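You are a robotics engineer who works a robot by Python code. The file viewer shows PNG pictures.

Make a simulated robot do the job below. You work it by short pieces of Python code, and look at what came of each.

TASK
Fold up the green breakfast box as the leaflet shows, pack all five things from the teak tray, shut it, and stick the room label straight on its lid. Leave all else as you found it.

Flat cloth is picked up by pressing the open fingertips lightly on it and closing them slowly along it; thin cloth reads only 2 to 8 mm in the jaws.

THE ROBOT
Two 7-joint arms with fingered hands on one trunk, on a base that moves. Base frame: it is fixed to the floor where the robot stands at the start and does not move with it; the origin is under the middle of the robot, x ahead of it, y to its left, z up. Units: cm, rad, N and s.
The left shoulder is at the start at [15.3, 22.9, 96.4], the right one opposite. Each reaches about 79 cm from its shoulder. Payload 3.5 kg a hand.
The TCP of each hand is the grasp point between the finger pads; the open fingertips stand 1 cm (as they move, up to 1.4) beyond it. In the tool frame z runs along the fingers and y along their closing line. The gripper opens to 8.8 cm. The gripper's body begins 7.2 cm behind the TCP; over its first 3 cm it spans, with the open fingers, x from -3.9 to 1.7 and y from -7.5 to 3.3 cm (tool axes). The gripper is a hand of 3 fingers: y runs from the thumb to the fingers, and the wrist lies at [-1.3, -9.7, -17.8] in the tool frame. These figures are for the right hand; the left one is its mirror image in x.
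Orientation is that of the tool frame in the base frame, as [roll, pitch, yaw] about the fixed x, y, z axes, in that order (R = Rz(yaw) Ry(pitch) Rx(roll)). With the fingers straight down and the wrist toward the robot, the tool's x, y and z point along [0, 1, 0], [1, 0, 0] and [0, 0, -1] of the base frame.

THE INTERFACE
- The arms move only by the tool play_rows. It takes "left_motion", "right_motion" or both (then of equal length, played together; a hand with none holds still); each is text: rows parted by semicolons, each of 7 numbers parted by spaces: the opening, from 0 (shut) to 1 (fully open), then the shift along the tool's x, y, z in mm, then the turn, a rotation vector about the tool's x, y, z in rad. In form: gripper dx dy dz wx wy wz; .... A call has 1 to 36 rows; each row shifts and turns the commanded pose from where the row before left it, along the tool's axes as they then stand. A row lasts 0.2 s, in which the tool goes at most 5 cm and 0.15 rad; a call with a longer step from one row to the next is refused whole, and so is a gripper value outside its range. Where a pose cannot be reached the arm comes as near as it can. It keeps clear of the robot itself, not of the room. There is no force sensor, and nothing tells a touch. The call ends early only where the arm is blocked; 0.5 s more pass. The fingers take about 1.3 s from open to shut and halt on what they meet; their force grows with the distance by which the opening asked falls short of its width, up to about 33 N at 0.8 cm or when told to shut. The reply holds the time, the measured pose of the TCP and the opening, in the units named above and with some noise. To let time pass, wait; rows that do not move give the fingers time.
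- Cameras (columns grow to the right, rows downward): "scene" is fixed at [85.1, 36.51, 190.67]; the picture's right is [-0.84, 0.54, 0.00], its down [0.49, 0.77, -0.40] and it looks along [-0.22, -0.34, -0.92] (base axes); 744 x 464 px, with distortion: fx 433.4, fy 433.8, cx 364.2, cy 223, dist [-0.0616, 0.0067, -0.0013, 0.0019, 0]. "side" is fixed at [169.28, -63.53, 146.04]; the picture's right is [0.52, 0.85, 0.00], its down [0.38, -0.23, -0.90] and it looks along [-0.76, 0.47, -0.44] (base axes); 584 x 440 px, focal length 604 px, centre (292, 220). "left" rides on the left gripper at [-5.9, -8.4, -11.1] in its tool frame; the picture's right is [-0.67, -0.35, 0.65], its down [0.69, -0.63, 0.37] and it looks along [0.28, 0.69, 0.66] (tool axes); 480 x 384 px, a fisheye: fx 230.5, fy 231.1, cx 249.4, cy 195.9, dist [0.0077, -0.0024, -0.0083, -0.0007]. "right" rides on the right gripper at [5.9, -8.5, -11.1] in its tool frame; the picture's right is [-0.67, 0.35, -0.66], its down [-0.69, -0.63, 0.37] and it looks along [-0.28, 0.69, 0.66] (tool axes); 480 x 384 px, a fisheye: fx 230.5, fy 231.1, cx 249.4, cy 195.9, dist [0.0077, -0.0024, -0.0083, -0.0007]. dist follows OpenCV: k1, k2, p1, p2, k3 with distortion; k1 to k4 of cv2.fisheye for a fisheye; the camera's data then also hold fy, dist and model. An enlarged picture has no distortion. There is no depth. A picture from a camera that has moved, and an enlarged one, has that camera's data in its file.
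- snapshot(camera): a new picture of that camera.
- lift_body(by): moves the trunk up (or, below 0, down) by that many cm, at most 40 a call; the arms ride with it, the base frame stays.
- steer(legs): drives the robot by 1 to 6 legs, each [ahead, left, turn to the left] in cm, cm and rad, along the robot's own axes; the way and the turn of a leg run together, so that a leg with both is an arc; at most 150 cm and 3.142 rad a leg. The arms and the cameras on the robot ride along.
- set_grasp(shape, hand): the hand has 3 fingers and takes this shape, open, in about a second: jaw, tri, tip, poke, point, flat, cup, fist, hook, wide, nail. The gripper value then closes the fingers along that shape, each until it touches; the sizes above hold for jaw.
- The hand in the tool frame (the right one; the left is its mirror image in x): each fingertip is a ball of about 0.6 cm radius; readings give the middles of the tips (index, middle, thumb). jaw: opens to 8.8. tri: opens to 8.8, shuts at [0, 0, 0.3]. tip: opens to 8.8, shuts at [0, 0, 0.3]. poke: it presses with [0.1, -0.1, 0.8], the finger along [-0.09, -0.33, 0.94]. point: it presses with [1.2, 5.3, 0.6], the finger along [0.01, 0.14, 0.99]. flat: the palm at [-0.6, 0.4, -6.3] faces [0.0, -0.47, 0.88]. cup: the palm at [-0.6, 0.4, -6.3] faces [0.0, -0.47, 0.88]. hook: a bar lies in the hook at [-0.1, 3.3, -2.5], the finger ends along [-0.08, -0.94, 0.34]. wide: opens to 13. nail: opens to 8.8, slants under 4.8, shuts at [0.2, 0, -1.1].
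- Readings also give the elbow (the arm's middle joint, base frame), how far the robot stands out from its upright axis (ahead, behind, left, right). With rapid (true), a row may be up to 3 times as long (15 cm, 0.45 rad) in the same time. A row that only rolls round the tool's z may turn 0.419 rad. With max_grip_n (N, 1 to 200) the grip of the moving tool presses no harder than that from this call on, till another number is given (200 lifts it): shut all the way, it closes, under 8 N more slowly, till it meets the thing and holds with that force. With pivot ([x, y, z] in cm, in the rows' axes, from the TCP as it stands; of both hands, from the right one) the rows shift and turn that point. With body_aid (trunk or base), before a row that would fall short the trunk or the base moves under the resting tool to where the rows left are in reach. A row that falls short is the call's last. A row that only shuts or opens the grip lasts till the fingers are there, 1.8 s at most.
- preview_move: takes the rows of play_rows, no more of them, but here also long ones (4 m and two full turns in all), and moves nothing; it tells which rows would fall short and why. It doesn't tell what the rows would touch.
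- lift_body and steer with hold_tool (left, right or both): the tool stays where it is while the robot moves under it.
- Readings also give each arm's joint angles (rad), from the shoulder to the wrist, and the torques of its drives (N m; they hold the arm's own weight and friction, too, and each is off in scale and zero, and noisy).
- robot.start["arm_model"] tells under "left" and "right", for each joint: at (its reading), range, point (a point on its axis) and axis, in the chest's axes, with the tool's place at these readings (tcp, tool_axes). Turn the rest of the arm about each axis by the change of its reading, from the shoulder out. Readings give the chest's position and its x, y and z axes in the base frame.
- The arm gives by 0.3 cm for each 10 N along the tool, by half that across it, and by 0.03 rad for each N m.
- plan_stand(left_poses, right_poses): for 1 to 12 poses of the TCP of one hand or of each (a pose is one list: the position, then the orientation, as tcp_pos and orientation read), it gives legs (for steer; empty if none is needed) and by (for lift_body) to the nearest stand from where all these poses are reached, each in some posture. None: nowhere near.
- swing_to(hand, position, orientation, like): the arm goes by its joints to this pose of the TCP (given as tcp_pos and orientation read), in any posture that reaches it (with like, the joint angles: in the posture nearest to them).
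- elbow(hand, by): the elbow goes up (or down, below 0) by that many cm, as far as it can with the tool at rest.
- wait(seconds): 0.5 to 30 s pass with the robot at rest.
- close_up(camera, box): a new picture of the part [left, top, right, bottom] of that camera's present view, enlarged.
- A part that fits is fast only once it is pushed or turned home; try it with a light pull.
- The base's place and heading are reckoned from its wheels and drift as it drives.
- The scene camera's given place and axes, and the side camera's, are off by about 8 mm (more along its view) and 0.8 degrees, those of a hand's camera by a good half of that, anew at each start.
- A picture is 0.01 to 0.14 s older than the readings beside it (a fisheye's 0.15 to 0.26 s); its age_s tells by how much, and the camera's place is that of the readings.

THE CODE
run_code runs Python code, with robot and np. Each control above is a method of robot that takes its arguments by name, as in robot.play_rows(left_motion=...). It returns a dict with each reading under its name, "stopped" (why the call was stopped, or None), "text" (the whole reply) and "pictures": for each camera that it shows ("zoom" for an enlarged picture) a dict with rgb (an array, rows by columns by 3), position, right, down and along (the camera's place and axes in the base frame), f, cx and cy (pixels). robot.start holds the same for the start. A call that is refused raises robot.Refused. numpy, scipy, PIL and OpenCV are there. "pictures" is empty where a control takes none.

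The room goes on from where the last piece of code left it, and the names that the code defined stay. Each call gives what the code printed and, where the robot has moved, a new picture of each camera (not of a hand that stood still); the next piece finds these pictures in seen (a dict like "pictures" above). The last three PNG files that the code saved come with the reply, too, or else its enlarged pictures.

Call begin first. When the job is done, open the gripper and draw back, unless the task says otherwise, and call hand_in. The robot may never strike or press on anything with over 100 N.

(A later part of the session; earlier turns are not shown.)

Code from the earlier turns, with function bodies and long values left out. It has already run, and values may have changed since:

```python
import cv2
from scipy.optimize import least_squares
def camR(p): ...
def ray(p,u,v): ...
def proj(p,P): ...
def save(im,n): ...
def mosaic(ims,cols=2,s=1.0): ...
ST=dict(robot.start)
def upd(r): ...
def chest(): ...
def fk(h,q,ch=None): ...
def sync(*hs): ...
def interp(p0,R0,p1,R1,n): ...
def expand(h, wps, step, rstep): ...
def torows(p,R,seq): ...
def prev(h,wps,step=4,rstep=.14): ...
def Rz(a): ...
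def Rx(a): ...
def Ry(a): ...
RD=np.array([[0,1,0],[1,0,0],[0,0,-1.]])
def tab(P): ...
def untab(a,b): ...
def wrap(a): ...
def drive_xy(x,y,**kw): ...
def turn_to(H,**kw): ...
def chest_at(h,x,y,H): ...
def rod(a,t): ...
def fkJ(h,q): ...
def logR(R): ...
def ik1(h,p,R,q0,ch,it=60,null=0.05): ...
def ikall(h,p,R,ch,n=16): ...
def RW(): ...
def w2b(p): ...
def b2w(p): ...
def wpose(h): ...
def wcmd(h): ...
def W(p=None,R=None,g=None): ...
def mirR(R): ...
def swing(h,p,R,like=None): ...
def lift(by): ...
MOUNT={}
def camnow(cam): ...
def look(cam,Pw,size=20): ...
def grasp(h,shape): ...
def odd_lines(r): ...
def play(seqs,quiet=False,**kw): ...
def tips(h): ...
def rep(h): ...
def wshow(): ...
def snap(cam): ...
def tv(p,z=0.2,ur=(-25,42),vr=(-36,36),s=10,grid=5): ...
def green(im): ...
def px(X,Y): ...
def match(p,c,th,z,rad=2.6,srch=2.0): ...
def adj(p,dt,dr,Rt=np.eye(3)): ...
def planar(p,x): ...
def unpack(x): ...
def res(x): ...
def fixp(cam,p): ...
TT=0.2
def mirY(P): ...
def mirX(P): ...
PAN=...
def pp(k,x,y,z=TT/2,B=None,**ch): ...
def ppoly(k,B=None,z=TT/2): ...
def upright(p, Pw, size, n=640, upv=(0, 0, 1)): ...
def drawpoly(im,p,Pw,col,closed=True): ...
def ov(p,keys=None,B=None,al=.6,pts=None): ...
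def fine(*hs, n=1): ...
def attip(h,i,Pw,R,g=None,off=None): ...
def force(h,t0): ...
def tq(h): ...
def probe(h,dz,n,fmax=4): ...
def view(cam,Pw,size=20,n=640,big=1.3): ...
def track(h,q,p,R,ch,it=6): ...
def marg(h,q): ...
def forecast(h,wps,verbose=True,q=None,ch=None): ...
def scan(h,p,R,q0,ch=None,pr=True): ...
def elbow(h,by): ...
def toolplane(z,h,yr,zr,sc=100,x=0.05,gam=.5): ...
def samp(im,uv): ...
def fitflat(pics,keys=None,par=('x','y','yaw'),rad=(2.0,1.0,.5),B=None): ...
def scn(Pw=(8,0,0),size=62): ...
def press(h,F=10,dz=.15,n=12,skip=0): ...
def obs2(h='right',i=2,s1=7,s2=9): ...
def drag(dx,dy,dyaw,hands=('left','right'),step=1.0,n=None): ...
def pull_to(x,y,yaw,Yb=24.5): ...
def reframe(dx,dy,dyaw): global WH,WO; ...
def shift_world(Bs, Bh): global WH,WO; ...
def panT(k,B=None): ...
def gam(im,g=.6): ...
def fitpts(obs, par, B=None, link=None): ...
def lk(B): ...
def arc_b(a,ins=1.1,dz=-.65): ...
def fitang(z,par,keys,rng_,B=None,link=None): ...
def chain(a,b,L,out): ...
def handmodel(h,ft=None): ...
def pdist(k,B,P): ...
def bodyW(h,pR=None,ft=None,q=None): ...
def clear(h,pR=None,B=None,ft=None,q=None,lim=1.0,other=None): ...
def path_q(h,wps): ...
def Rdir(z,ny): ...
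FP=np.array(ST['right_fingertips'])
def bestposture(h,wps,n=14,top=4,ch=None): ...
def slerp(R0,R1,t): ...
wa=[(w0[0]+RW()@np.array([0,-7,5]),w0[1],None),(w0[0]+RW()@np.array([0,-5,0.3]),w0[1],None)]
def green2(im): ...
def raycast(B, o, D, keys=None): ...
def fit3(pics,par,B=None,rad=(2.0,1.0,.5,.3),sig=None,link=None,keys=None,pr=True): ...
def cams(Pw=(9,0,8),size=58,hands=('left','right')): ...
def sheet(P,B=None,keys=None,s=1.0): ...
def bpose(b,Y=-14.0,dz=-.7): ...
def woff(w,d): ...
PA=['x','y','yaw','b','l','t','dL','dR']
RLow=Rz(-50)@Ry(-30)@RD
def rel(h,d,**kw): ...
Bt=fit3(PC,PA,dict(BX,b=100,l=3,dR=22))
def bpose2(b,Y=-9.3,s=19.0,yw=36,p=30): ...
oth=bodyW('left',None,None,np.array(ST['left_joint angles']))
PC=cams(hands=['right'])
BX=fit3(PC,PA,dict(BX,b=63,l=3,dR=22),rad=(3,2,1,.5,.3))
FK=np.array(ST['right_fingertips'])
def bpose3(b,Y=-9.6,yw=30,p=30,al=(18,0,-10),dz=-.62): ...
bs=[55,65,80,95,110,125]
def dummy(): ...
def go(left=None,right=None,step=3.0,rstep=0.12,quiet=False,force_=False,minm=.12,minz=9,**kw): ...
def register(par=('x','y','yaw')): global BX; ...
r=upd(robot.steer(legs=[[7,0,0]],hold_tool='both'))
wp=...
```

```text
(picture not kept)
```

```python
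import inspect
def fit3(pics,par,B=None,rad=(2.0,1.0,.5,.3),link=None,keys=None,pr=True):
    B=dict(B or BX); B0=dict(B); par=list(par); keys=keys or [k for k in PAN if k[0]!='p']
    G=[cv2.GaussianBlur(green2(p['rgb']),(0,0),.8) for p in pics]
    BR=[p['rgb'].astype(np.float32) for p in pics]
    def mk(x):
        Bq=dict(B,**dict(zip(par,map(float,x))))
        if link: link(Bq)
        return Bq
    for rd in rad:
        ob=[]; cnt=[]
        for p,g,rgb in zip(pics,G,BR):
            o=b2w(p['position']); n0=len(ob)
            for k in keys:
                R,t=panT(k,B); poly=np.array(PAN[k][3]); Q=[];Dd=[]
                for a,b in zip(poly,np.roll(poly,-1,0)):
                    L=np.linalg.norm(b-a)
                    if L<1.4: continue
                    for f in (np.arange(int(L/1.2))+.5)/int(L/1.2): Q.append(np.r_[a+(b-a)*f,TT/2]); Dd.append(np.r_[(b-a)/L,0])
                if not Q: continue
                Q=np.array(Q);Dd=np.array(Dd); P=Q@R.T+t; Dw=Dd@R.T; V=P-o; dist=np.linalg.norm(V,axis=1); V/=dist[:,None]
                N=np.cross(Dw,V); nn=np.linalg.norm(N,axis=1); N/=nn[:,None]+1e-9
                cen=R@np.r_[poly.mean(0),0]+t; N*=np.sign(((P-cen)*N).sum(1))[:,None]
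                def hit(off):
                    d=P+off*N-o; d/=np.linalg.norm(d,axis=1)[:,None]; return np.min(list(raycast(B,o,d).values()),0)
                okk=(nn>.25)&np.isinf(hit(.15))&np.isinf(hit(.6))&np.isfinite(hit(-.3))&np.isfinite(hit(-.7))&(((w2b(P)-p['position'])@camR(p)[2])>2)
                for i in np.where(okk)[0]:
                    pxs=dist[i]/p['f']; wd=rd+5*pxs; ss=np.linspace(-wd,wd,61); m=max(2,int(round(3.0*pxs/(ss[1]-ss[0]))))
                    uv=proj(p,w2b(P[i]+ss[:,None]*N[i]))
                    if uv.min()<1 or uv[:,0].max()>g.shape[1]-2 or uv[:,1].max()>g.shape[0]-2: continue
                    v=samp(g,uv[None])[0]; vin=v[:4].mean()
                    if vin<.16: continue
                    th=(vin-.08)/2; tr=np.where((v[:-1]>=th)&(v[1:]<th))[0]
                    if len(tr)!=1: continue
                    j=tr[0]
                    if j<m or j+m>60: continue
                    c=samp(rgb,uv[None,j+m:min(j+2*m,60)+1])[0].mean(0)
                    if c[1]>c[0]+1 or c.sum()<140: continue
                    f=(v[j]-th)/(v[j]-v[j+1]); oo,r_=ray(p,*(uv[j]+(uv[j+1]-uv[j])*f)); ob.append((k,Q[i],Dd[i],o,r_@RW(),N[i]))
            cnt.append(len(ob)-n0)
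        if not ob: print('no edges'); return B
        ks=np.array([x[0] for x in ob]); Q,Dd,O,Rr,N0=[np.array([x[i] for x in ob]) for i in range(1,6)]
        def rs(x):
            Bq=mk(x); P=np.zeros_like(Q); D=np.zeros_like(Q)
            for k in set(ks): R,t=panT(k,Bq); m=ks==k; P[m]=Q[m]@R.T+t; D[m]=Dd[m]@R.T
            n=np.cross(D,Rr); n/=np.linalg.norm(n,axis=1)[:,None]; n*=np.sign((n*N0).sum(1))[:,None]
            return np.r_[((P-O)*n).sum(1),[(xx-B0[k])*(.02 if k in('x','y','z') else .003) for k,xx in zip(par,x)]]
        so=least_squares(rs,[B[k] for k in par],loss='cauchy',f_scale=max(.08,rd/4)); B=mk(so.x)
    sd=.1*np.sqrt(np.diag(np.linalg.pinv(so.jac.T@so.jac)))
    if pr: print(' '.join('%s=%.1f(%.1f)'%(k,B[k],s_) if k not in 'xy' else '%s=%.2f'%(k,B[k]) for k,s_ in zip(par,sd)),'| n',cnt,'med %.3f'%np.median(np.abs(so.fun[:len(ob)])))
    return B
register()
def swingcheck(h,q1,n=12,lim=3,q0=None):
    q0=np.array(ST[h+'_joint angles'] if q0 is None else q0); out={}; zs=[]
    o='left' if h=='right' else 'right'; oth=bodyW(o,None,None,np.array(ST[o+'_joint angles']))
    for t in np.linspace(0,1,n):
        q=q0+(np.array(q1)-q0)*t; p,R,_=fk(h,q); zs.append(b2w(p))
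        for k,v in clear(h,(p,R),None,None,q,lim,oth).items(): out[k]=min(out.get(k,9),v)
    zs=np.array(zs); print('swing tcp range',zs.min(0),zs.max(0),out)
kw3=dict(yw=36,p=23); w0=bpose3(52,**kw3); pre=W((14,-30,17),RW().T@w0[1])
qB,e,_,_=track('right',[1.48,.7,-1.68,.9,-.35,1.5,2.41],pre[0],pre[1],chest(),40); print(qB,e); swingcheck('right',qB); dummy()
```

```text
x=4.58 y=0.48 yaw=2.6(0.1) | n [119, 103] med 0.056
x=4.51 y=0.26 yaw=2.9(0.1) | n [72, 99] med 0.069
shift [0.03 0.23 0.  ] 0.3402697071490195
[ 1.57  1.06 -1.73  0.58 -0.69  2.2   2.1 ] 4.0827234693669837e-14
swing tcp range [  9.06 -36.17  14.6 ] [ 28.48 -24.25  24.22] {}
at 460 s; pictures: a.png
```

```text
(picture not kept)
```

```python
go(left=W(g=.12),quiet=True); 
go(left=[attip('left',2,pp('base',-1.0,3)+[0,0,1.3],RLow)],quiet=True); fine('left'); press('left',12,.15)
kw3=dict(yw=36,p=23,al=(8,0,-10)); Rp=RW().T@bpose3(95,**kw3)[1]; pre=W((9,-24,13),Rp)
qB,e,_,_=track('right',[1.4,1.1,-1.5,1.3,-.3,1.2,2.3],pre[0],pre[1],chest(),40); print(qB,e); swingcheck('right',qB)
w0=bpose3(50,**kw3); wa=[woff(w0,[0,-12,2]),woff(w0,[0.5,-5,0.3]),w0]; wp=[bpose3(b,**kw3) for b in bs]
swing('right',(9,-24,13),Rp,qB); forecast('right',wa+wp)
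for b,w_,q in zip([58]*4+bs[1:],wa+wp,path_q('right',wa+wp)): print(b,q,clear('right',w_,dict(BX,b=b),FK,q,.8))
dummy()
```

```text
left {'margin': 0.28, 'joint': 4.0, 'row': 0.0, 'n': 2.0, 'elbowZ': 7.7, 'err': 0.17, 'sv': 9.8} end q [ 0.63  0.83 -0.79  2.21  0.59 -0.77  0.72] elbow [-19.78  43.33   7.74]
Traceback (most recent call last):
  File "code83", line 3, in <module>
    go(left=[attip('left',2,pp('base',-1.0,3)+[0,0,1.3],RLow)],quiet=True); fine('left'); press('left',12,.15)
    ~~^^^^^^^^^^^^^^^^^^^^^^^^^^^^^^^^^^^^^^^^^^^^^^^^^^^^^^^^^^^^^^^^^^^^
  File "code81", line 10, in go
    forecast(h,w); raise RuntimeError('forecast bad for '+h)
                   ^^^^^^^^^^^^^^^^^^^^^^^^^^^^^^^^^^^^^^^^^
RuntimeError: forecast bad for left
at 466 s; pictures: scene, left, side
```

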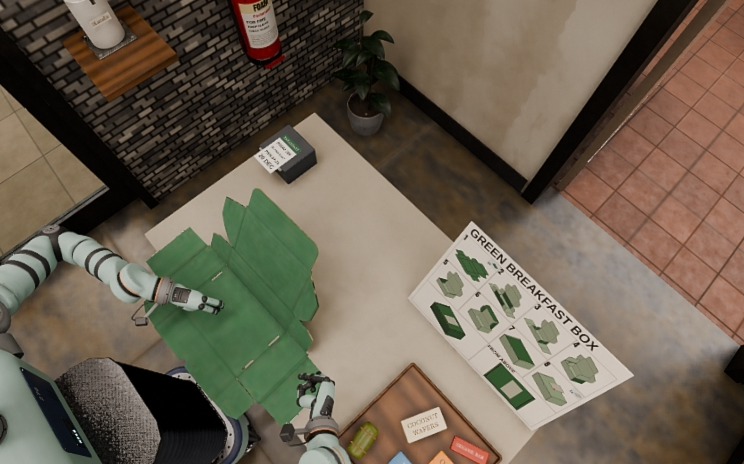

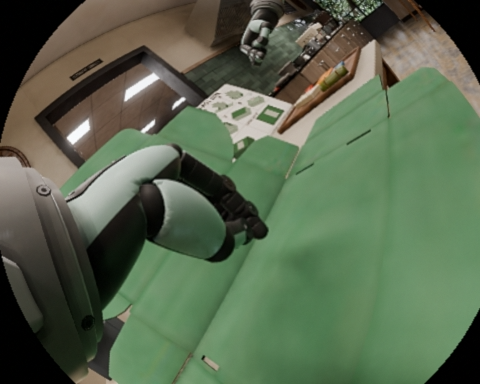

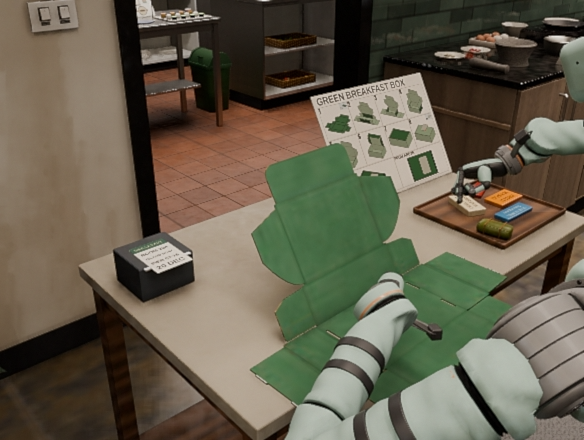

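```python
elbow('left',8); print(ST['left_fingertips'])
go(left=[attip('left',2,pp('base',-1.0,3)+[0,0,1.3],RLow)],quiet=True); fine('left'); press('left',12,.15)
kw3=dict(yw=36,p=23,al=(8,0,-10)); Rp=RW().T@bpose3(95,**kw3)[1]; pre=W((9,-24,13),Rp)
qB,e,_,_=track('right',[1.4,1.1,-1.5,1.3,-.3,1.2,2.3],pre[0],pre[1],chest(),40); print(qB,e); swingcheck('right',qB)
w0=bpose3(50,**kw3); wa=[woff(w0,[0,-12,2]),woff(w0,[0.5,-5,0.3]),w0]; wp=[bpose3(b,**kw3) for b in bs]
swing('right',(9,-24,13),Rp,qB); forecast('right',wa+wp)
for b,w_,q in zip([58]*4+bs[1:],wa+wp,path_q('right',wa+wp)): print(b,q,clear('right',w_,dict(BX,b=b),FK,q,.8))
dummy()
```

```text
left elbow [-13.41  45.29  17.77] [ 1.02  1.05 -1.13  2.29  0.37 -0.74  1.26] []
[[-0.55, -0.27, -0.17], [1.01, 0.43, 0.11], [0.13, 0.75, -0.38]]
left press [ 7.27 -1.98 17.48] cmd z -0.05 tips z [1.29 1.35 0.85]
[ 1.42  1.34 -1.52  1.32 -0.44  1.43  2.17] 2.6645352591003757e-15
swing tcp range [  9.   -30.86  13.  ] [ 23.39 -23.1   21.61] {}
right swing None [  8.97 -23.97  13.06] [ 1.43  1.36 -1.52  1.36 -0.42  1.42  2.17] elbow [-14.91 -47.37  29.58]
right {'margin': 0.26, 'joint': 4.0, 'row': 3.0, 'n': 15.0, 'elbowZ': 20.7, 'err': 0.0, 'sv': 0.9} end q [ 1.32  1.09 -1.41  1.48 -0.35  0.91  2.23] elbow [-10.81 -43.28  23.48]
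58 [ 1.43  0.71 -1.63  0.3  -0.63  2.02  1.98] {}
58 [ 1.44  0.7  -1.57  0.53 -0.53  1.69  2.17] {}
58 [ 1.45  0.7  -1.54  0.7  -0.47  1.46  2.29] {'thb-ebR': -0.3}
58 [ 1.45  0.74 -1.54  0.77 -0.46  1.42  2.31] {'idxtip-b': 0.4, 'idxtip-l': 0.8, 'thb-ebR': 0.2, 'thb-dR': 0.5}
65 [ 1.45  0.81 -1.53  0.9  -0.44  1.34  2.34] {'idxtip-b': 0.0, 'idxtip-l': 0.5, 'thb-ebR': 0.5, 'thb-dR': 0.4}
80 [ 1.43  0.91 -1.5   1.09 -0.41  1.2   2.34] {'idxtip-b': 0.0, 'idxtip-l': 0.5, 'thb-ebR': 0.6, 'thb-dR': 0.3}
95 [ 1.41  0.99 -1.47  1.25 -0.39  1.09  2.32] {'idxtip-b': 0.0, 'idxtip-l': 0.5, 'thb-ebR': 0.7, 'thb-dR': 0.3}
110 [ 1.37  1.05 -1.44  1.38 -0.37  0.99  2.28] {'idxtip-b': 0.0, 'idxtip-l': 0.5, 'thb-ebR': 0.8, 'thb-dR': 0.6}
125 [ 1.32  1.09 -1.41  1.48 -0.35  0.91  2.23] {'idxtip-b': 0.0, 'idxtip-l': 0.5}
at 475 s; pictures: scene, right, left, side, a.png
```

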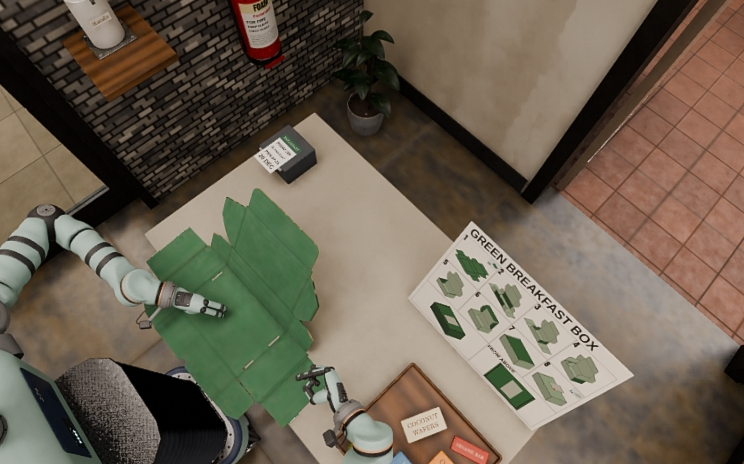

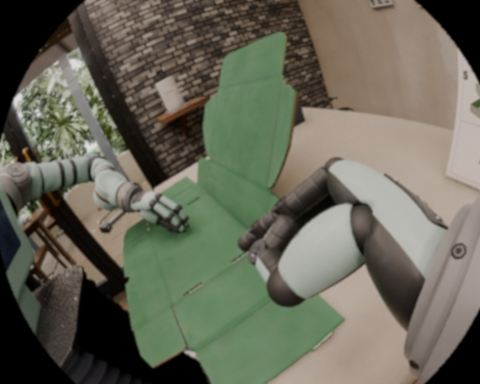

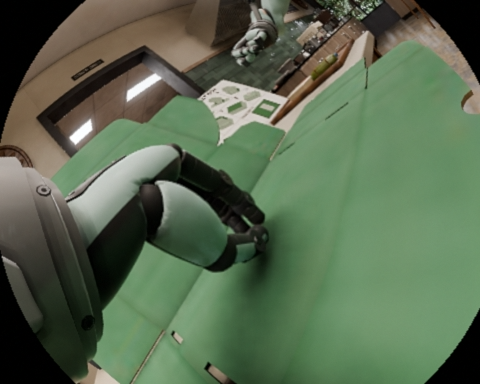

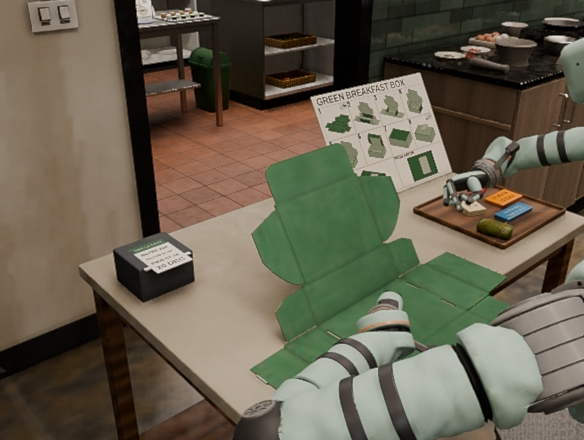

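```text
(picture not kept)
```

```python
def pathcheck(h,wps,B=None,lim=.8,ft=None,other=True,step=1.5):
    s=expand(h,wps if isinstance(wps,list) else [wps],step,.1); q=np.array(ST[h+'_joint angles']); ch=chest(); out={}
    o='left' if h=='right' else 'right'; oth=bodyW(o,None,None,np.array(ST[o+'_joint angles'])) if other else None
    for i,(p,R,g) in enumerate(s):
        q=track(h,q,p,R,ch,4)[0]
        for k,v in clear(h,(p,R),B,ft,q,lim,oth).items():
            if v<out.get(k,(9,))[0]: out[k]=(v,i)
    print(h,'rows',len(s),out); return out
w0=bpose3(52,**kw3); wA=woff(bpose3(52,yw=20,p=25,al=(0,0,0)),[1.2,-12,1]); wB=woff(bpose3(52,yw=33,p=23,al=(4,0,0)),[1.2,-6.5,0])
wa=[wA,wB,w0]; forecast('right',wa); pathcheck('right',wa)
go(right=[wA],quiet=True); fine('right'); go(right=[wB,w0],step=1.5,quiet=True)
go(right=[bpose3(b,**kw3) for b in range(55,101,5)],step=1.0)
PC=cams(hands=['right']); Bt=fit3(PC,PA,dict(BX,b=100)); save(sheet(PC[:2],Bt),'a.png')
```

```text
right {'margin': 0.59, 'joint': 4.0, 'row': 7.0, 'n': 11.0, 'elbowZ': 21.4, 'err': 0.0, 'sv': 3.7} end q [ 1.46  0.72 -1.59  0.73 -0.42  1.45  2.28] elbow [ -5.02 -33.16  21.61]
right rows 18 {'idxtip-ebR': (0.5, 15), 'idxtip-b': (0.2, 17), 'thb-ebR': (-0.3, 17)}
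right at [12.17 -9.55  6.86] err [ 0.04  0.02 -0.07] rot [0.003, 0.003, -0.002] w 0.0 tips [[12.14, -9.16, 6.83], [14.4, -12.83, 7.73], [13.68, -12.03, 8.76]] q [ 1.41  1.02 -1.49  1.32 -0.35  1.03  2.3 ]
x=4.53 y=0.41 yaw=2.6(0.1) b=99.9(0.3) l=0.2(0.5) t=6.2(0.7) dL=3.3(0.6) dR=26.1(1.2) | n [86, 96, 34] med 0.038
at 482 s; pictures: scene, right, side, a.png
```

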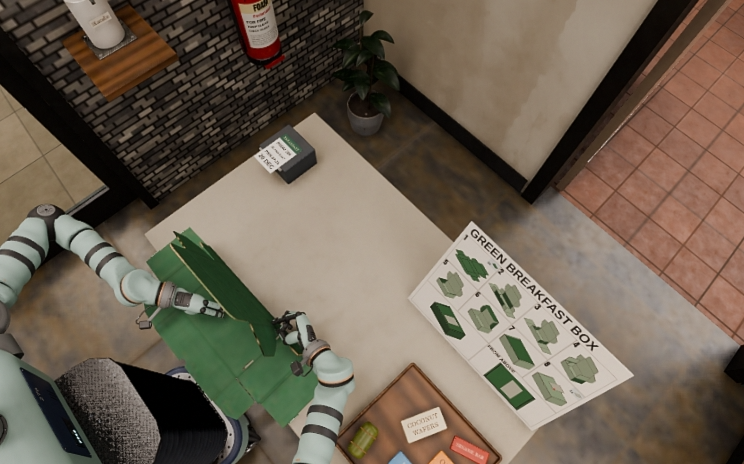

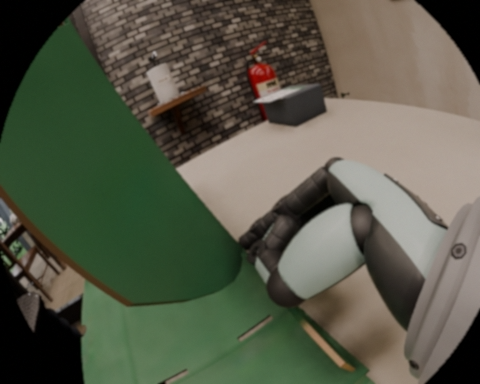

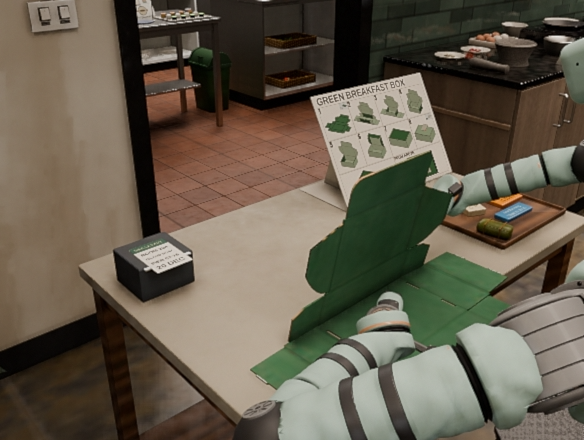

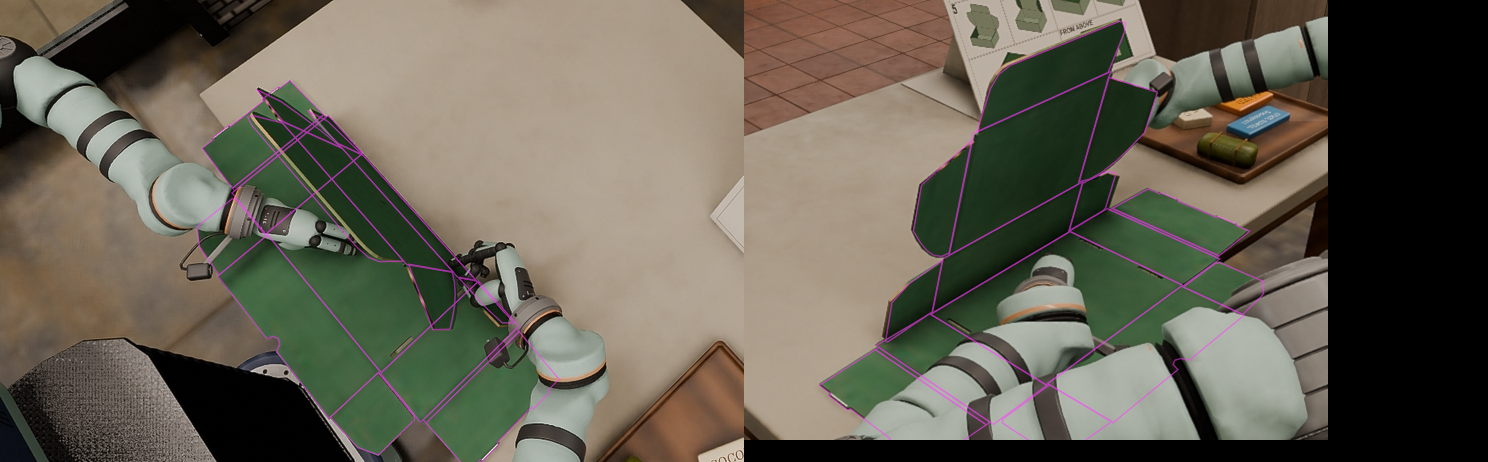

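```python
print(clear('left',None,dict(BX,b=117,l=3),None,np.array(ST['left_joint angles']),1.5))
go(right=[bpose3(b,**kw3) for b in range(104,117,4)],step=1.0,quiet=True)
Bt=fit3(cams(hands=['right']),PA,dict(Bt,b=116))
def wait(s):
    while s>0: upd(robot.wait(seconds=max(.5,min(30,s)))); s-=30
wait(40)
go(right=[bpose3(b,**kw3) for b in range(112,71,-4)],step=1.0,quiet=True); wait(2)
PC=cams(hands=['right']); BX=fit3(PC,PA,dict(Bt,b=86),rad=(4,3,2,1,.5,.3)); save(sheet(PC[:2]),'a.png')
```

```text
{'idxtip-base': 0.4, 'midtip-base': 0.4, 'thb-base': 0.5, 'thbtip-base': -0.1, 'idxtip-table': 0.6, 'midtip-table': 0.6, 'thb-table': 0.7, 'thbtip-table': 0.1}
x=4.54 y=0.39 yaw=2.6(0.1) b=112.8(0.4) l=5.3(0.7) t=-0.1(1.0) dL=2.2(0.8) dR=23.2(1.3) | n [90, 84, 59] med 0.039
x=4.58 y=0.40 yaw=2.5(0.1) b=90.3(0.2) l=8.1(0.4) t=-0.2(1.0) dL=2.9(1.0) dR=28.8(1.2) | n [112, 92, 70] med 0.071
at 528 s; pictures: scene, right, left, side, a.png
```

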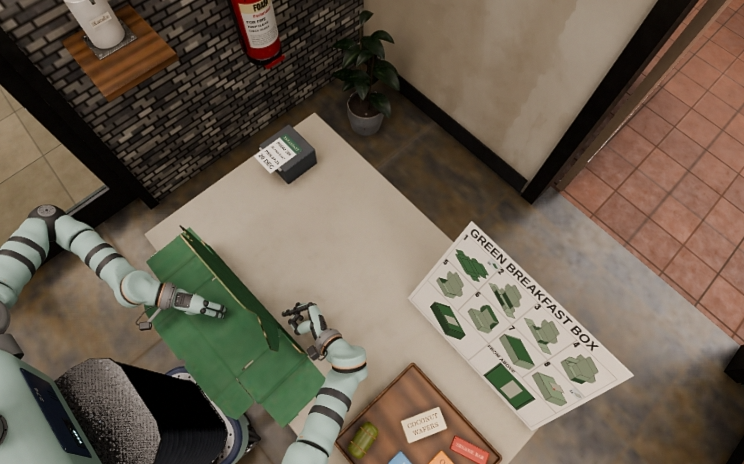

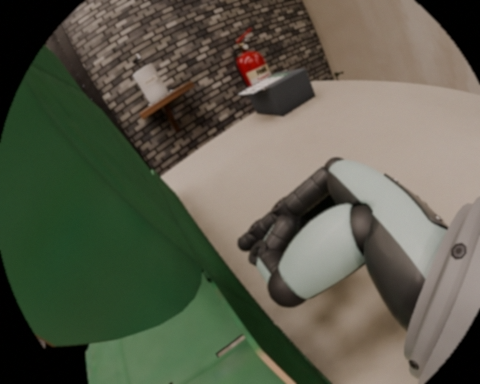

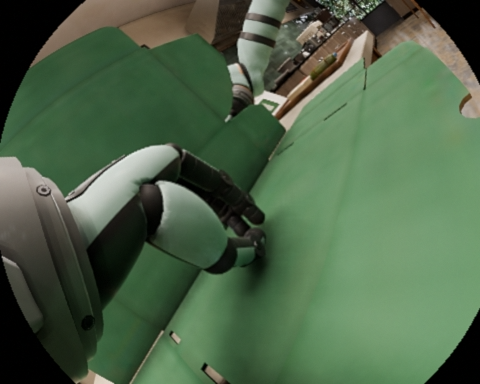

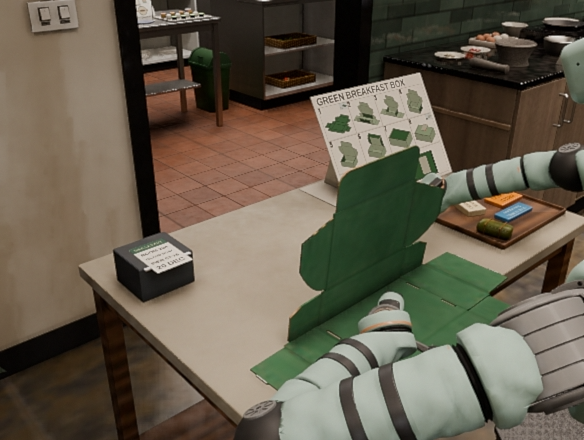

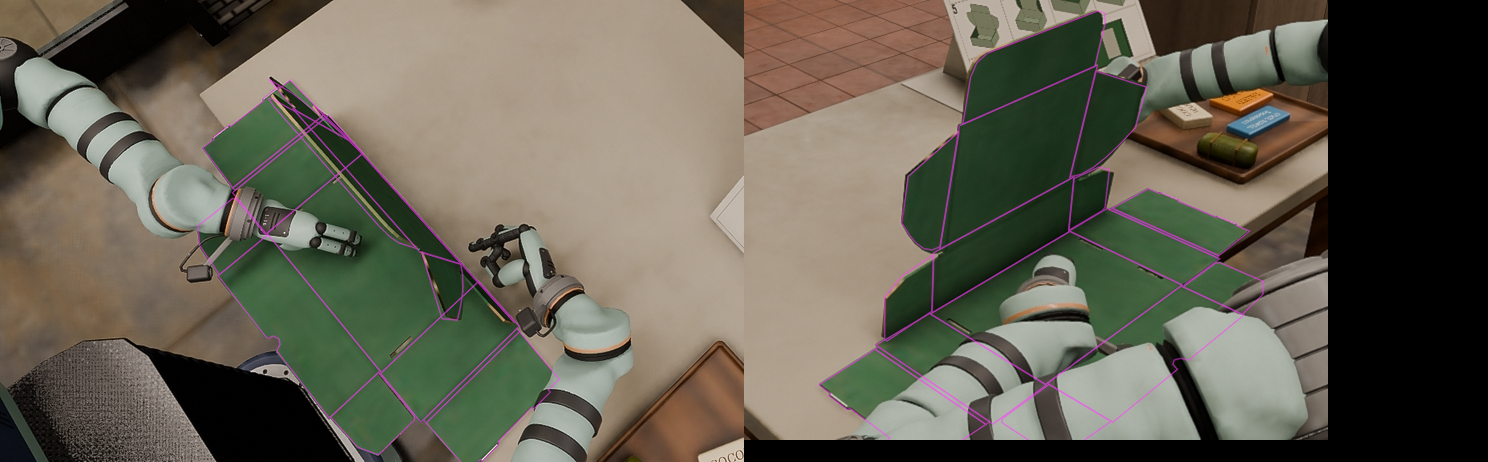

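```python
w1=woff(bpose3(70,yw=25,p=25,al=(0,0,0)),[1,-13,1]); Rv=Rz(75)@Ry(-25)@RD
go(right=[w1],quiet=True); w2=W(np.array([12.5,-38,17])-Rv@MOUNT['right'][0],Rv); forecast('right',w2); pathcheck('right',w2); go(right=w2)
PC=cams(hands=['right','left']); PB=PA+['ebL','ebR']; BX=fit3(PC,PB,dict(BX,b=93,l=4))
v=view('right',(12,-14,14),34,700,1.1); save(mosaic([gam(ov(v)),gam(ov(view('scene',(12,0,10),42,700)))]),'a.png')
```

```text
right {'margin': 0.85, 'joint': 4.0, 'row': 8.0, 'n': 11.0, 'elbowZ': 24.8, 'err': 0.0, 'sv': 5.6} end q [ 1.47  1.12 -1.36  0.89 -0.72  1.41  1.16] elbow [ -9.85 -42.82  27.24]
right rows 13 {}
right at [ 21.45 -27.62  10.4 ] err [-0.02 -0.01 -0.09] rot [-0.0, -0.001, -0.0] w 0.0 tips [[21.27, -27.39, 10.07], [21.72, -29.68, 13.88], [20.54, -29.05, 13.35]] q [ 1.46  1.14 -1.33  0.93 -0.73  1.4   1.18]
x=4.53 y=0.44 yaw=2.6(0.0) b=95.1(0.3) l=0.1(0.4) t=4.7(0.7) dL=2.1(0.6) dR=22.9(0.7) ebL=2.1(0.6) ebR=0.4(0.5) | n [112, 97, 78, 65] med 0.049
at 538 s; pictures: scene, right, side, a.png
```

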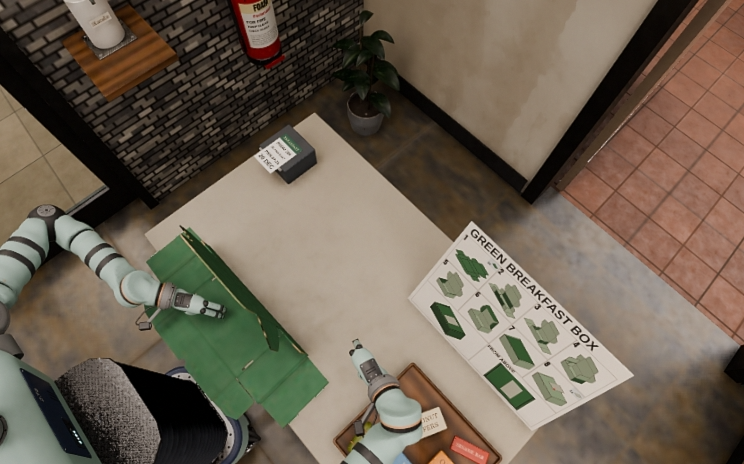

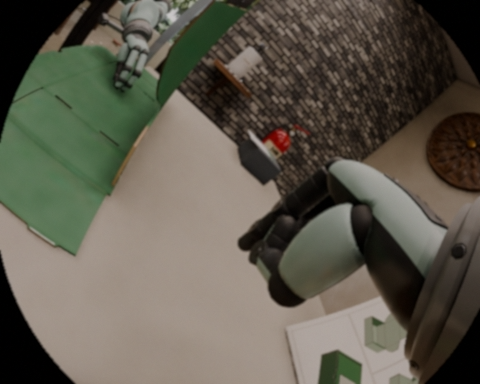

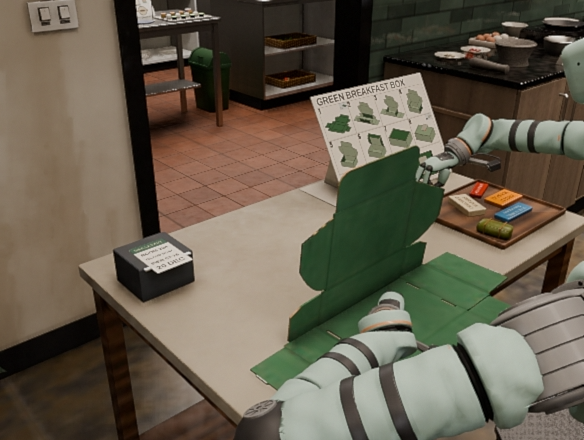

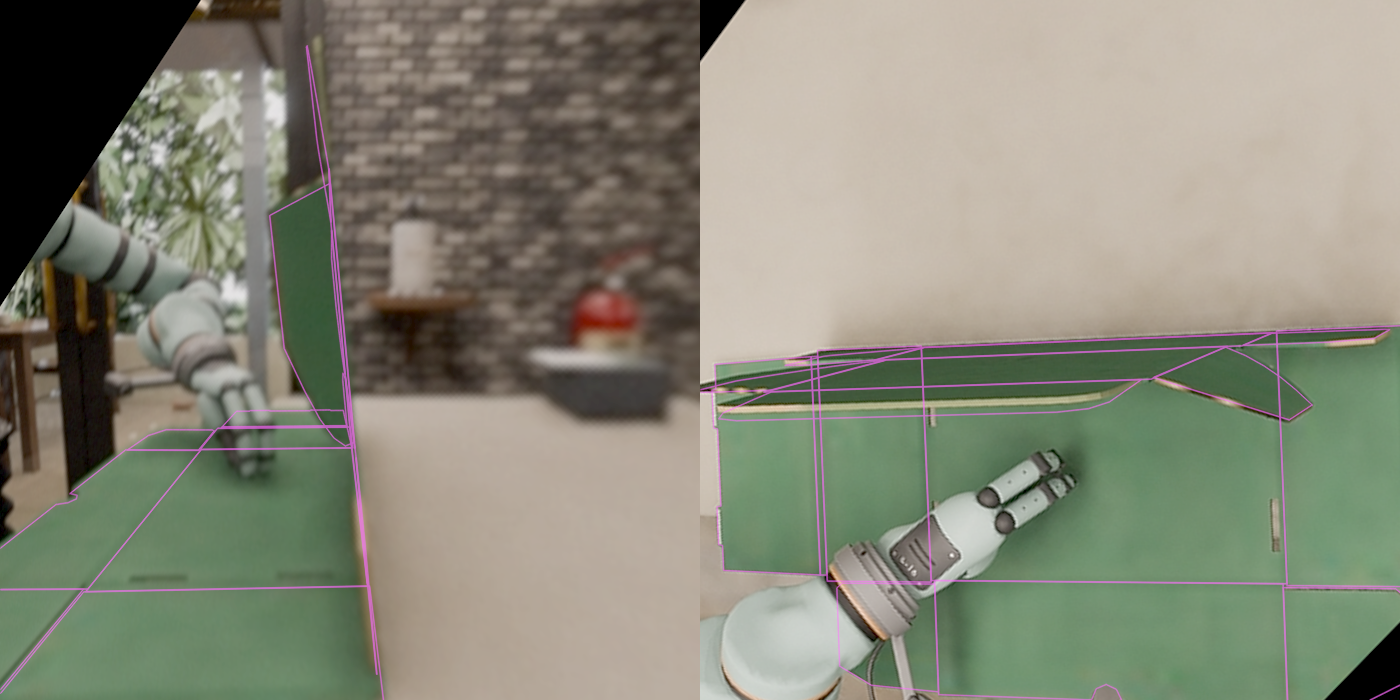

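```python
BX.update(t=0,b=95.5)
def dpose(u,back=0):
    B=dict(BX,b=95.5-55*u,l=-30*u,dR=23-38*u); R=Rz(35)@Ry(-25+15*u)@RD
    return attip('right',0,pp('dR',24.2,-16.4,TT+.62+back,B=B),R,off=FK[0]),B
us=[0,.25,.5,.75,1]; wp=[W((8,-27,15),Rz(55)@Ry(-25)@RD),dpose(0,3)[0]]+[dpose(u)[0] for u in us]
forecast('right',wp); pathcheck('right',wp[:2]); oth=bodyW('left',None,None,np.array(ST['left_joint angles']))
for u,w_,q in zip([0,0]+us,wp,path_q('right',wp)): print(u,q,clear('right',w_,dpose(u)[1],FK,q,.8,oth))
dummy()
```

```text
right {'margin': -1.26, 'joint': 7.0, 'row': 9.0, 'n': 19.0, 'elbowZ': 28.5, 'err': 0.0, 'sv': 2.1} end q [ 1.74  0.96 -1.71  1.29 -1.46  0.46  3.06] elbow [ -6.23 -37.39  31.32]
right rows 19 {'mid-dR': (0.4, 16)}
0 [ 1.32  1.78 -1.28  1.97 -0.5   0.54  1.77] {}
0 [ 1.64  1.6  -1.46  2.44 -2.76  0.68  4.26] {}
0 [ 1.67  1.58 -1.49  2.33 -2.65  0.58  4.19] {'idx-dR': -0.4, 'idxtip-dR': 0.0, 'mid-dR': -0.6, 'midtip-dR': 0.7}
0.25 [ 1.83  1.45 -1.61  2.07 -2.29  0.51  3.92] {'idx-dR': 0.2, 'idxtip-dR': 0.0, 'mid-dR': -0.3}
0.5 [ 1.9   1.28 -1.73  1.79 -1.95  0.43  3.64] {'idx-dR': 0.6, 'idxtip-dR': 0.0}
0.75 [ 1.85  1.11 -1.76  1.52 -1.62  0.41  3.31] {'idxtip-dR': 0.0}
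1 [ 1.74  0.96 -1.71  1.29 -1.46  0.46  3.06] {'idxtip-dR': 0.0}
at 538 s; pictures: a.png
```

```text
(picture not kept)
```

```python
def dpose(u,back=0):
    B=dict(BX,b=95.5-55*u,l=-30*u,dR=23-38*u); R=Rz(42)@Ry(-45+30*u)@RD
    return attip('right',0,pp('dR',24.2,-16.4,TT+.62+back,B=B),R,off=FK[0]),B
wp=[W((4,-28,16),Rz(50)@Ry(-35)@RD),dpose(0,3)[0]]+[dpose(u)[0] for u in us]
rs_=bestposture('right',wp,12,4)
for u,w_ in zip([0,0]+us,wp): print(u,clear('right',w_,dpose(u)[1],FK,None,.8,oth))
go(right=W((12,-30,15)),quiet=True); swingcheck('right',rs_[0][1]); dummy()
```

```text
start [-0.29  1.77  0.31  2.08 -0.18  0.43  1.5 ] end [ 2.05  0.82 -2.41  1.25  0.7   0.34  1.3 ] margin 0.12 elbowZ 24 sv 3.2
  start [-0.08  1.56  0.23  2.09 -0.81  0.52  2.01] end [ 1.95  0.9  -2.18  1.25  0.14  0.27  1.75] margin 0.10 elbowZ 27 sv 2.8
  start [ 1.81  1.98 -1.92  2.16  0.17  0.45  1.11] end [ 1.76  0.97 -1.81  1.26  2.47 -0.33 -0.51] margin 0.10 elbowZ 32 sv 2.6
  start [ 2.29  0.31  2.4   2.14  0.09 -2.85 -1.39] end [ 1.9  -0.17  2.06  1.26 -0.17 -1.62 -1.18] margin -0.22 elbowZ 27 sv 10.3
0 {}
0 {}
0 {'idx-dR': 0.1, 'idxtip-dR': 0.0, 'mid-dR': -0.8}
0.25 {'idx-dR': 0.5, 'idxtip-dR': 0.0, 'mid-dR': 0.3}
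0.5 {'idxtip-dR': 0.0}
0.75 {'idxtip-dR': 0.0}
1 {'idxtip-dR': 0.0}
swing tcp range [  4.06 -30.37  14.31] [ 11.78 -27.99  16.01] {}
at 542 s; pictures: scene, right, side, a.png
```

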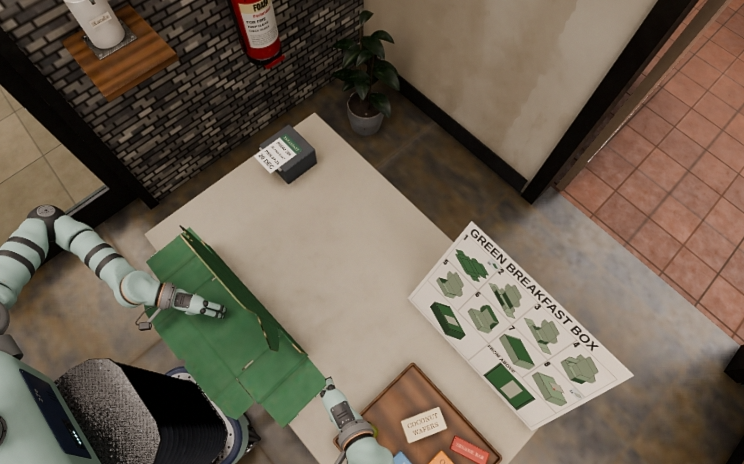

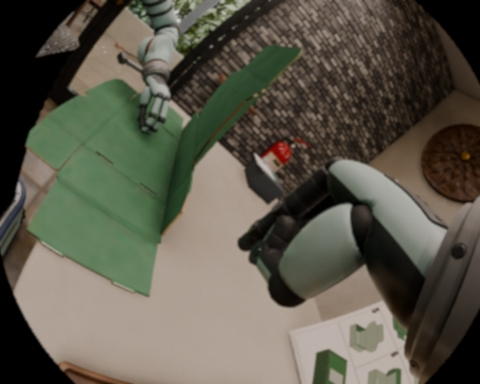

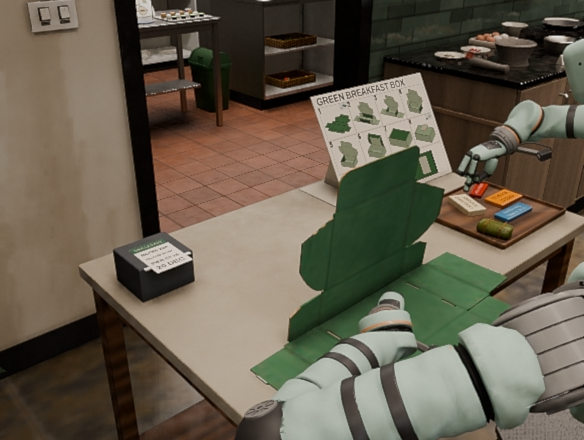

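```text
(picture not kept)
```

```python
def contact(h,w,k,B,ft=None):
    n,P,r=bodyW(h,w,ft); d=pdist(k,B,P)-r; i=d.argmin(); R,t=panT(k,B); return n[i],round(float(d[i]),2),((P[i]-t)@R)[:2]
def dpose(u,back=0,yw=62,pt=-38):
    B=dict(BX,b=95.5-55*u,l=-30*u,dR=23-38*u); R=Rz(yw)@Ry(pt+20*u)@RD
    return attip('right',0,pp('dR',23.6,-16.0,TT+.62+back+.9*max(0,1-2*u),B=B),R,off=FK[0]),B
for kw in(dict(),dict(yw=70,pt=-45),dict(yw=56,pt=-50)):
    wp=[W((4,-28,15),Rz(70)@Ry(-30)@RD),dpose(0,2,**kw)[0]]+[dpose(u,**kw)[0] for u in us]; forecast('right',wp)
    print([contact('right',w_,'dR',dpose(u)[1],FK) for u,w_ in zip(us,wp[2:])])
dummy()
```

```text
right {'margin': 0.35, 'joint': 4.0, 'row': 7.0, 'n': 19.0, 'elbowZ': 28.7, 'err': 0.0, 'sv': 5.1} end q [ 1.66  0.9  -1.69  0.98 -0.48  0.79  1.59] elbow [ -5.53 -36.42  28.67]
[('mid', -0.56, array([ 28.25, -17.1 ])), ('mid', 0.36, array([ 27.36, -16.65])), ('idxtip', 0.02, array([ 23.6, -16. ])), ('idxtip', 0.02, array([ 23.6, -16. ])), ('idxtip', 0.02, array([ 23.6, -16. ]))]
right {'margin': 0.48, 'joint': 4.0, 'row': 7.0, 'n': 19.0, 'elbowZ': 25.6, 'err': 0.0, 'sv': 4.9} end q [ 1.56  0.82 -1.56  0.77 -0.47  1.07  1.28] elbow [ -5.07 -35.15  25.6 ]
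[('mid', -0.72, array([ 28.07, -17.53])), ('mid', 0.37, array([ 27.29, -16.96])), ('idxtip', 0.02, array([ 23.6, -16. ])), ('idxtip', 0.02, array([ 23.6, -16. ])), ('idxtip', 0.02, array([ 23.6, -16. ]))]
right {'margin': 0.31, 'joint': 4.0, 'row': 7.0, 'n': 18.0, 'elbowZ': 24.6, 'err': 0.0, 'sv': 4.4} end q [ 1.66  0.98 -1.82  1.15  0.21  0.59  1.15] elbow [ -6.67 -38.49  28.97]
[('mid', -0.27, array([ 27.06, -17.27])), ('idxtip', 0.47, array([ 23.6, -16. ])), ('idxtip', 0.02, array([ 23.6, -16. ])), ('idxtip', 0.02, array([ 23.6, -16. ])), ('idxtip', 0.02, array([ 23.6, -16. ]))]
at 542 s; pictures: a.png
```

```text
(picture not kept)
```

```python
def dpose(u,back=0,yw=60,pt=-42):
    B=dict(BX,b=95.5-55*u,l=-30*u,dR=23-38*u); R=Rz(yw)@Ry(pt+22*u)@RD
    return attip('right',0,pp('dR',22.9,-15.8,TT+.62+back+1.2*max(0,1-2*u),B=B),R,off=FK[0]),B
go(right=[W((4,-28,15),Rz(70)@Ry(-30)@RD),dpose(0,2)[0]],quiet=True); fine('right')
go(right=[dpose(u)[0] for u in np.arange(0,.71,.1)],step=1.2)
PC=cams((16,0,8),hands=['right']); Bt=fit3(PC,PA,dpose(.7)[1],rad=(4,3,2,1,.5,.3)); save(sheet(PC[:2],Bt),'a.png')
```

```text
right at [ 22.54 -15.47  11.36] err [-0.12 -0.09  0.12] rot [0.001, 0.002, 0.001] w 0.0 tips [[22.43, -15.19, 11.06], [22.26, -17.64, 14.75], [21.26, -16.69, 14.27]] q [ 1.74  1.15 -1.75  1.4  -0.16  0.55  1.5 ]
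x=4.56 y=0.40 yaw=2.6(0.1) b=41.3(0.6) l=-0.1(0.9) t=0.1(1.0) dL=1.0(0.7) dR=14.0(1.1) | n [109, 101, 63] med 0.063
at 551 s; pictures: scene, right, side, a.png
```

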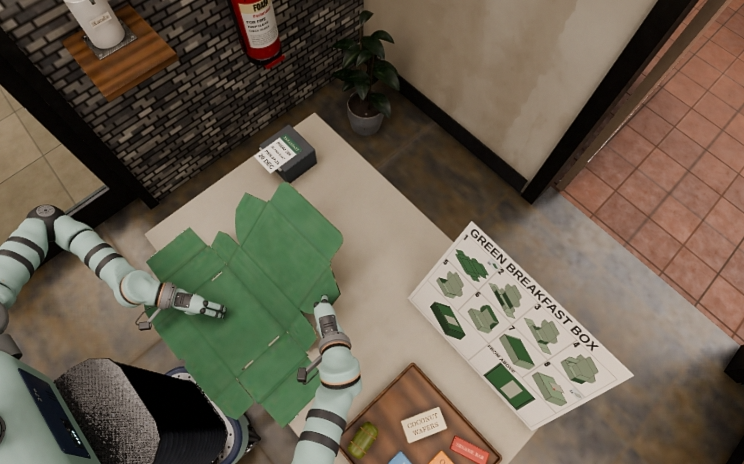

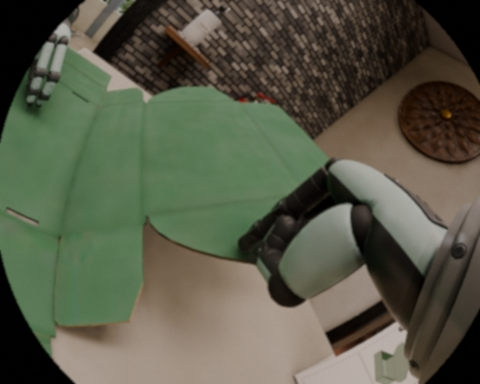

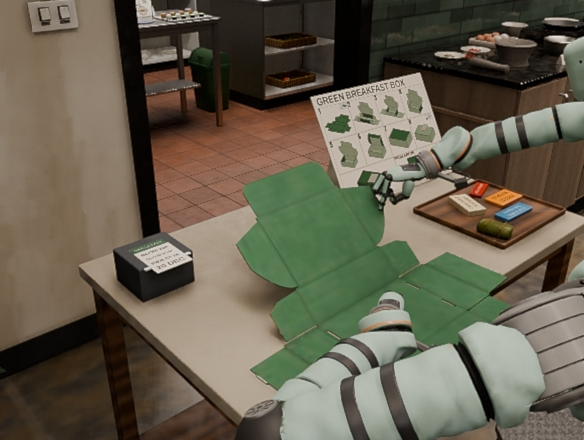

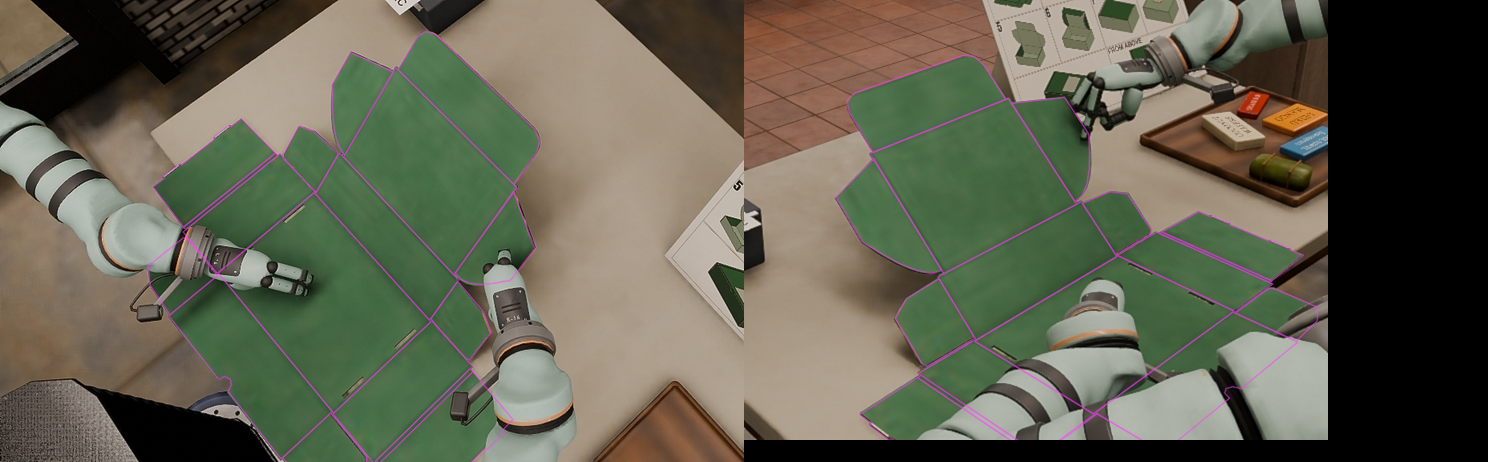

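```python
go(right=[dpose(u)[0] for u in np.arange(.6,-.01,-.1)]+[dpose(0,2)[0]],step=1.5,quiet=True); wait(2)
PC=cams((16,0,8),hands=['right']); BX=fit3(PC,PA,dict(BX,b=70,dR=18),rad=(6,4,3,2,1,.5,.3)); save(sheet(PC[:2]),'a.png')
```

```text
x=4.53 y=0.44 yaw=2.6(0.0) b=43.3(0.5) l=-1.5(0.8) t=-1.5(1.2) dL=-0.6(0.8) dR=17.4(0.9) | n [120, 99, 59] med 0.063
at 559 s; pictures: scene, right, side, a.png
```

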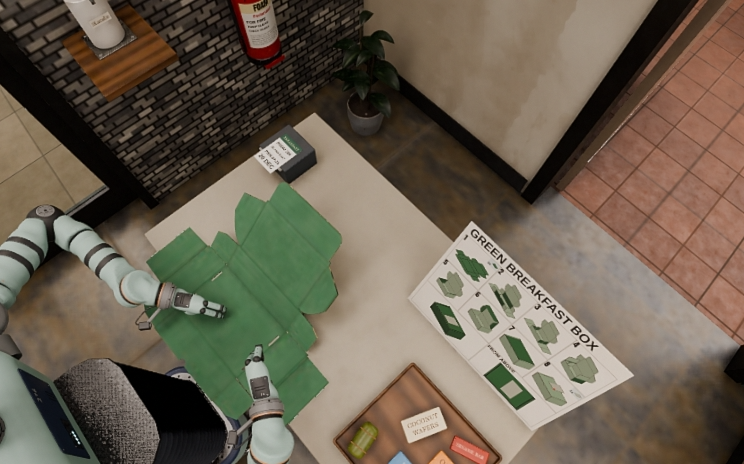

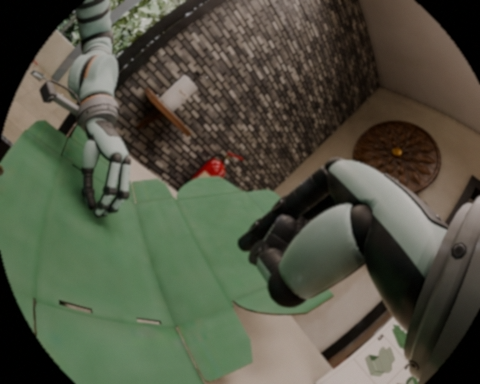

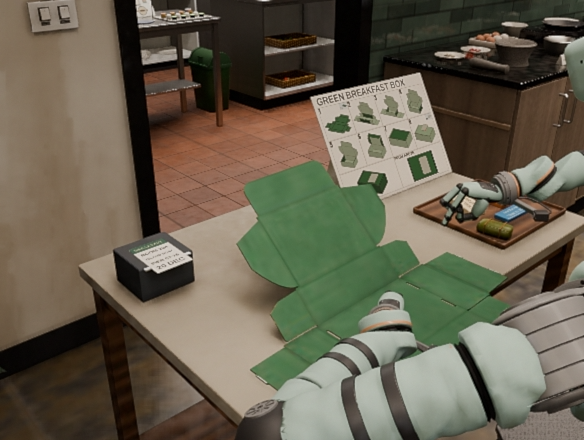

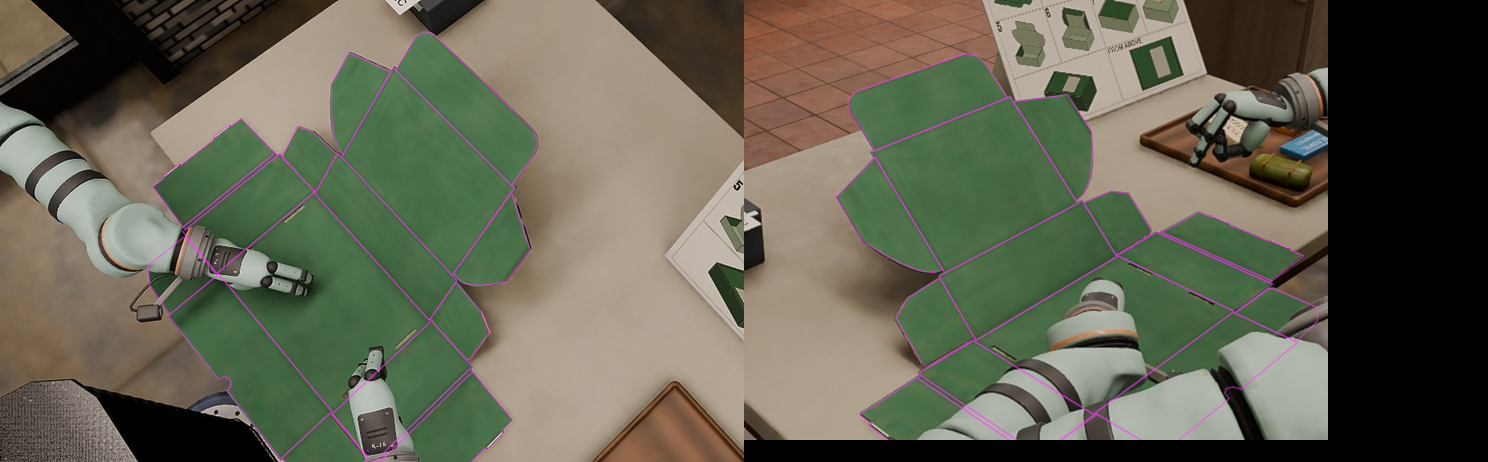

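```python
def bp3(b): return bpose3(b,yw=np.interp(b,[35,60],[28,36]),p=23,al=(8,0,-10))
w0=bp3(37); wA=woff(bpose3(37,yw=15,p=25,al=(0,0,0)),[1.0,-12,1]); wB=woff(bpose3(37,yw=25,p=23,al=(4,0,0)),[1.0,-6.5,-.3])
wa=[W((8,-28,12),Rz(70)@Ry(-35)@RD),wA,wB,w0]; forecast('right',wa+[bp3(b) for b in(50,80,110)]); pathcheck('right',wa); dummy()
```

```text
right {'margin': 0.42, 'joint': 4.0, 'row': 0.0, 'n': 26.0, 'elbowZ': 22.2, 'err': 0.0, 'sv': 5.0} end q [ 1.49  1.04 -1.65  1.36 -0.16  0.99  2.14] elbow [ -8.82 -41.2   26.17]
right rows 33 {'idxtip-ebR': (0.5, 30), 'thb-ebR': (-0.3, 32), 'idxtip-b': (0.3, 32), 'thbtip-ebR': (0.7, 32), 'thb-dR': (0.5, 32), 'thbtip-dR': (0.7, 32)}
at 559 s; pictures: a.png
```

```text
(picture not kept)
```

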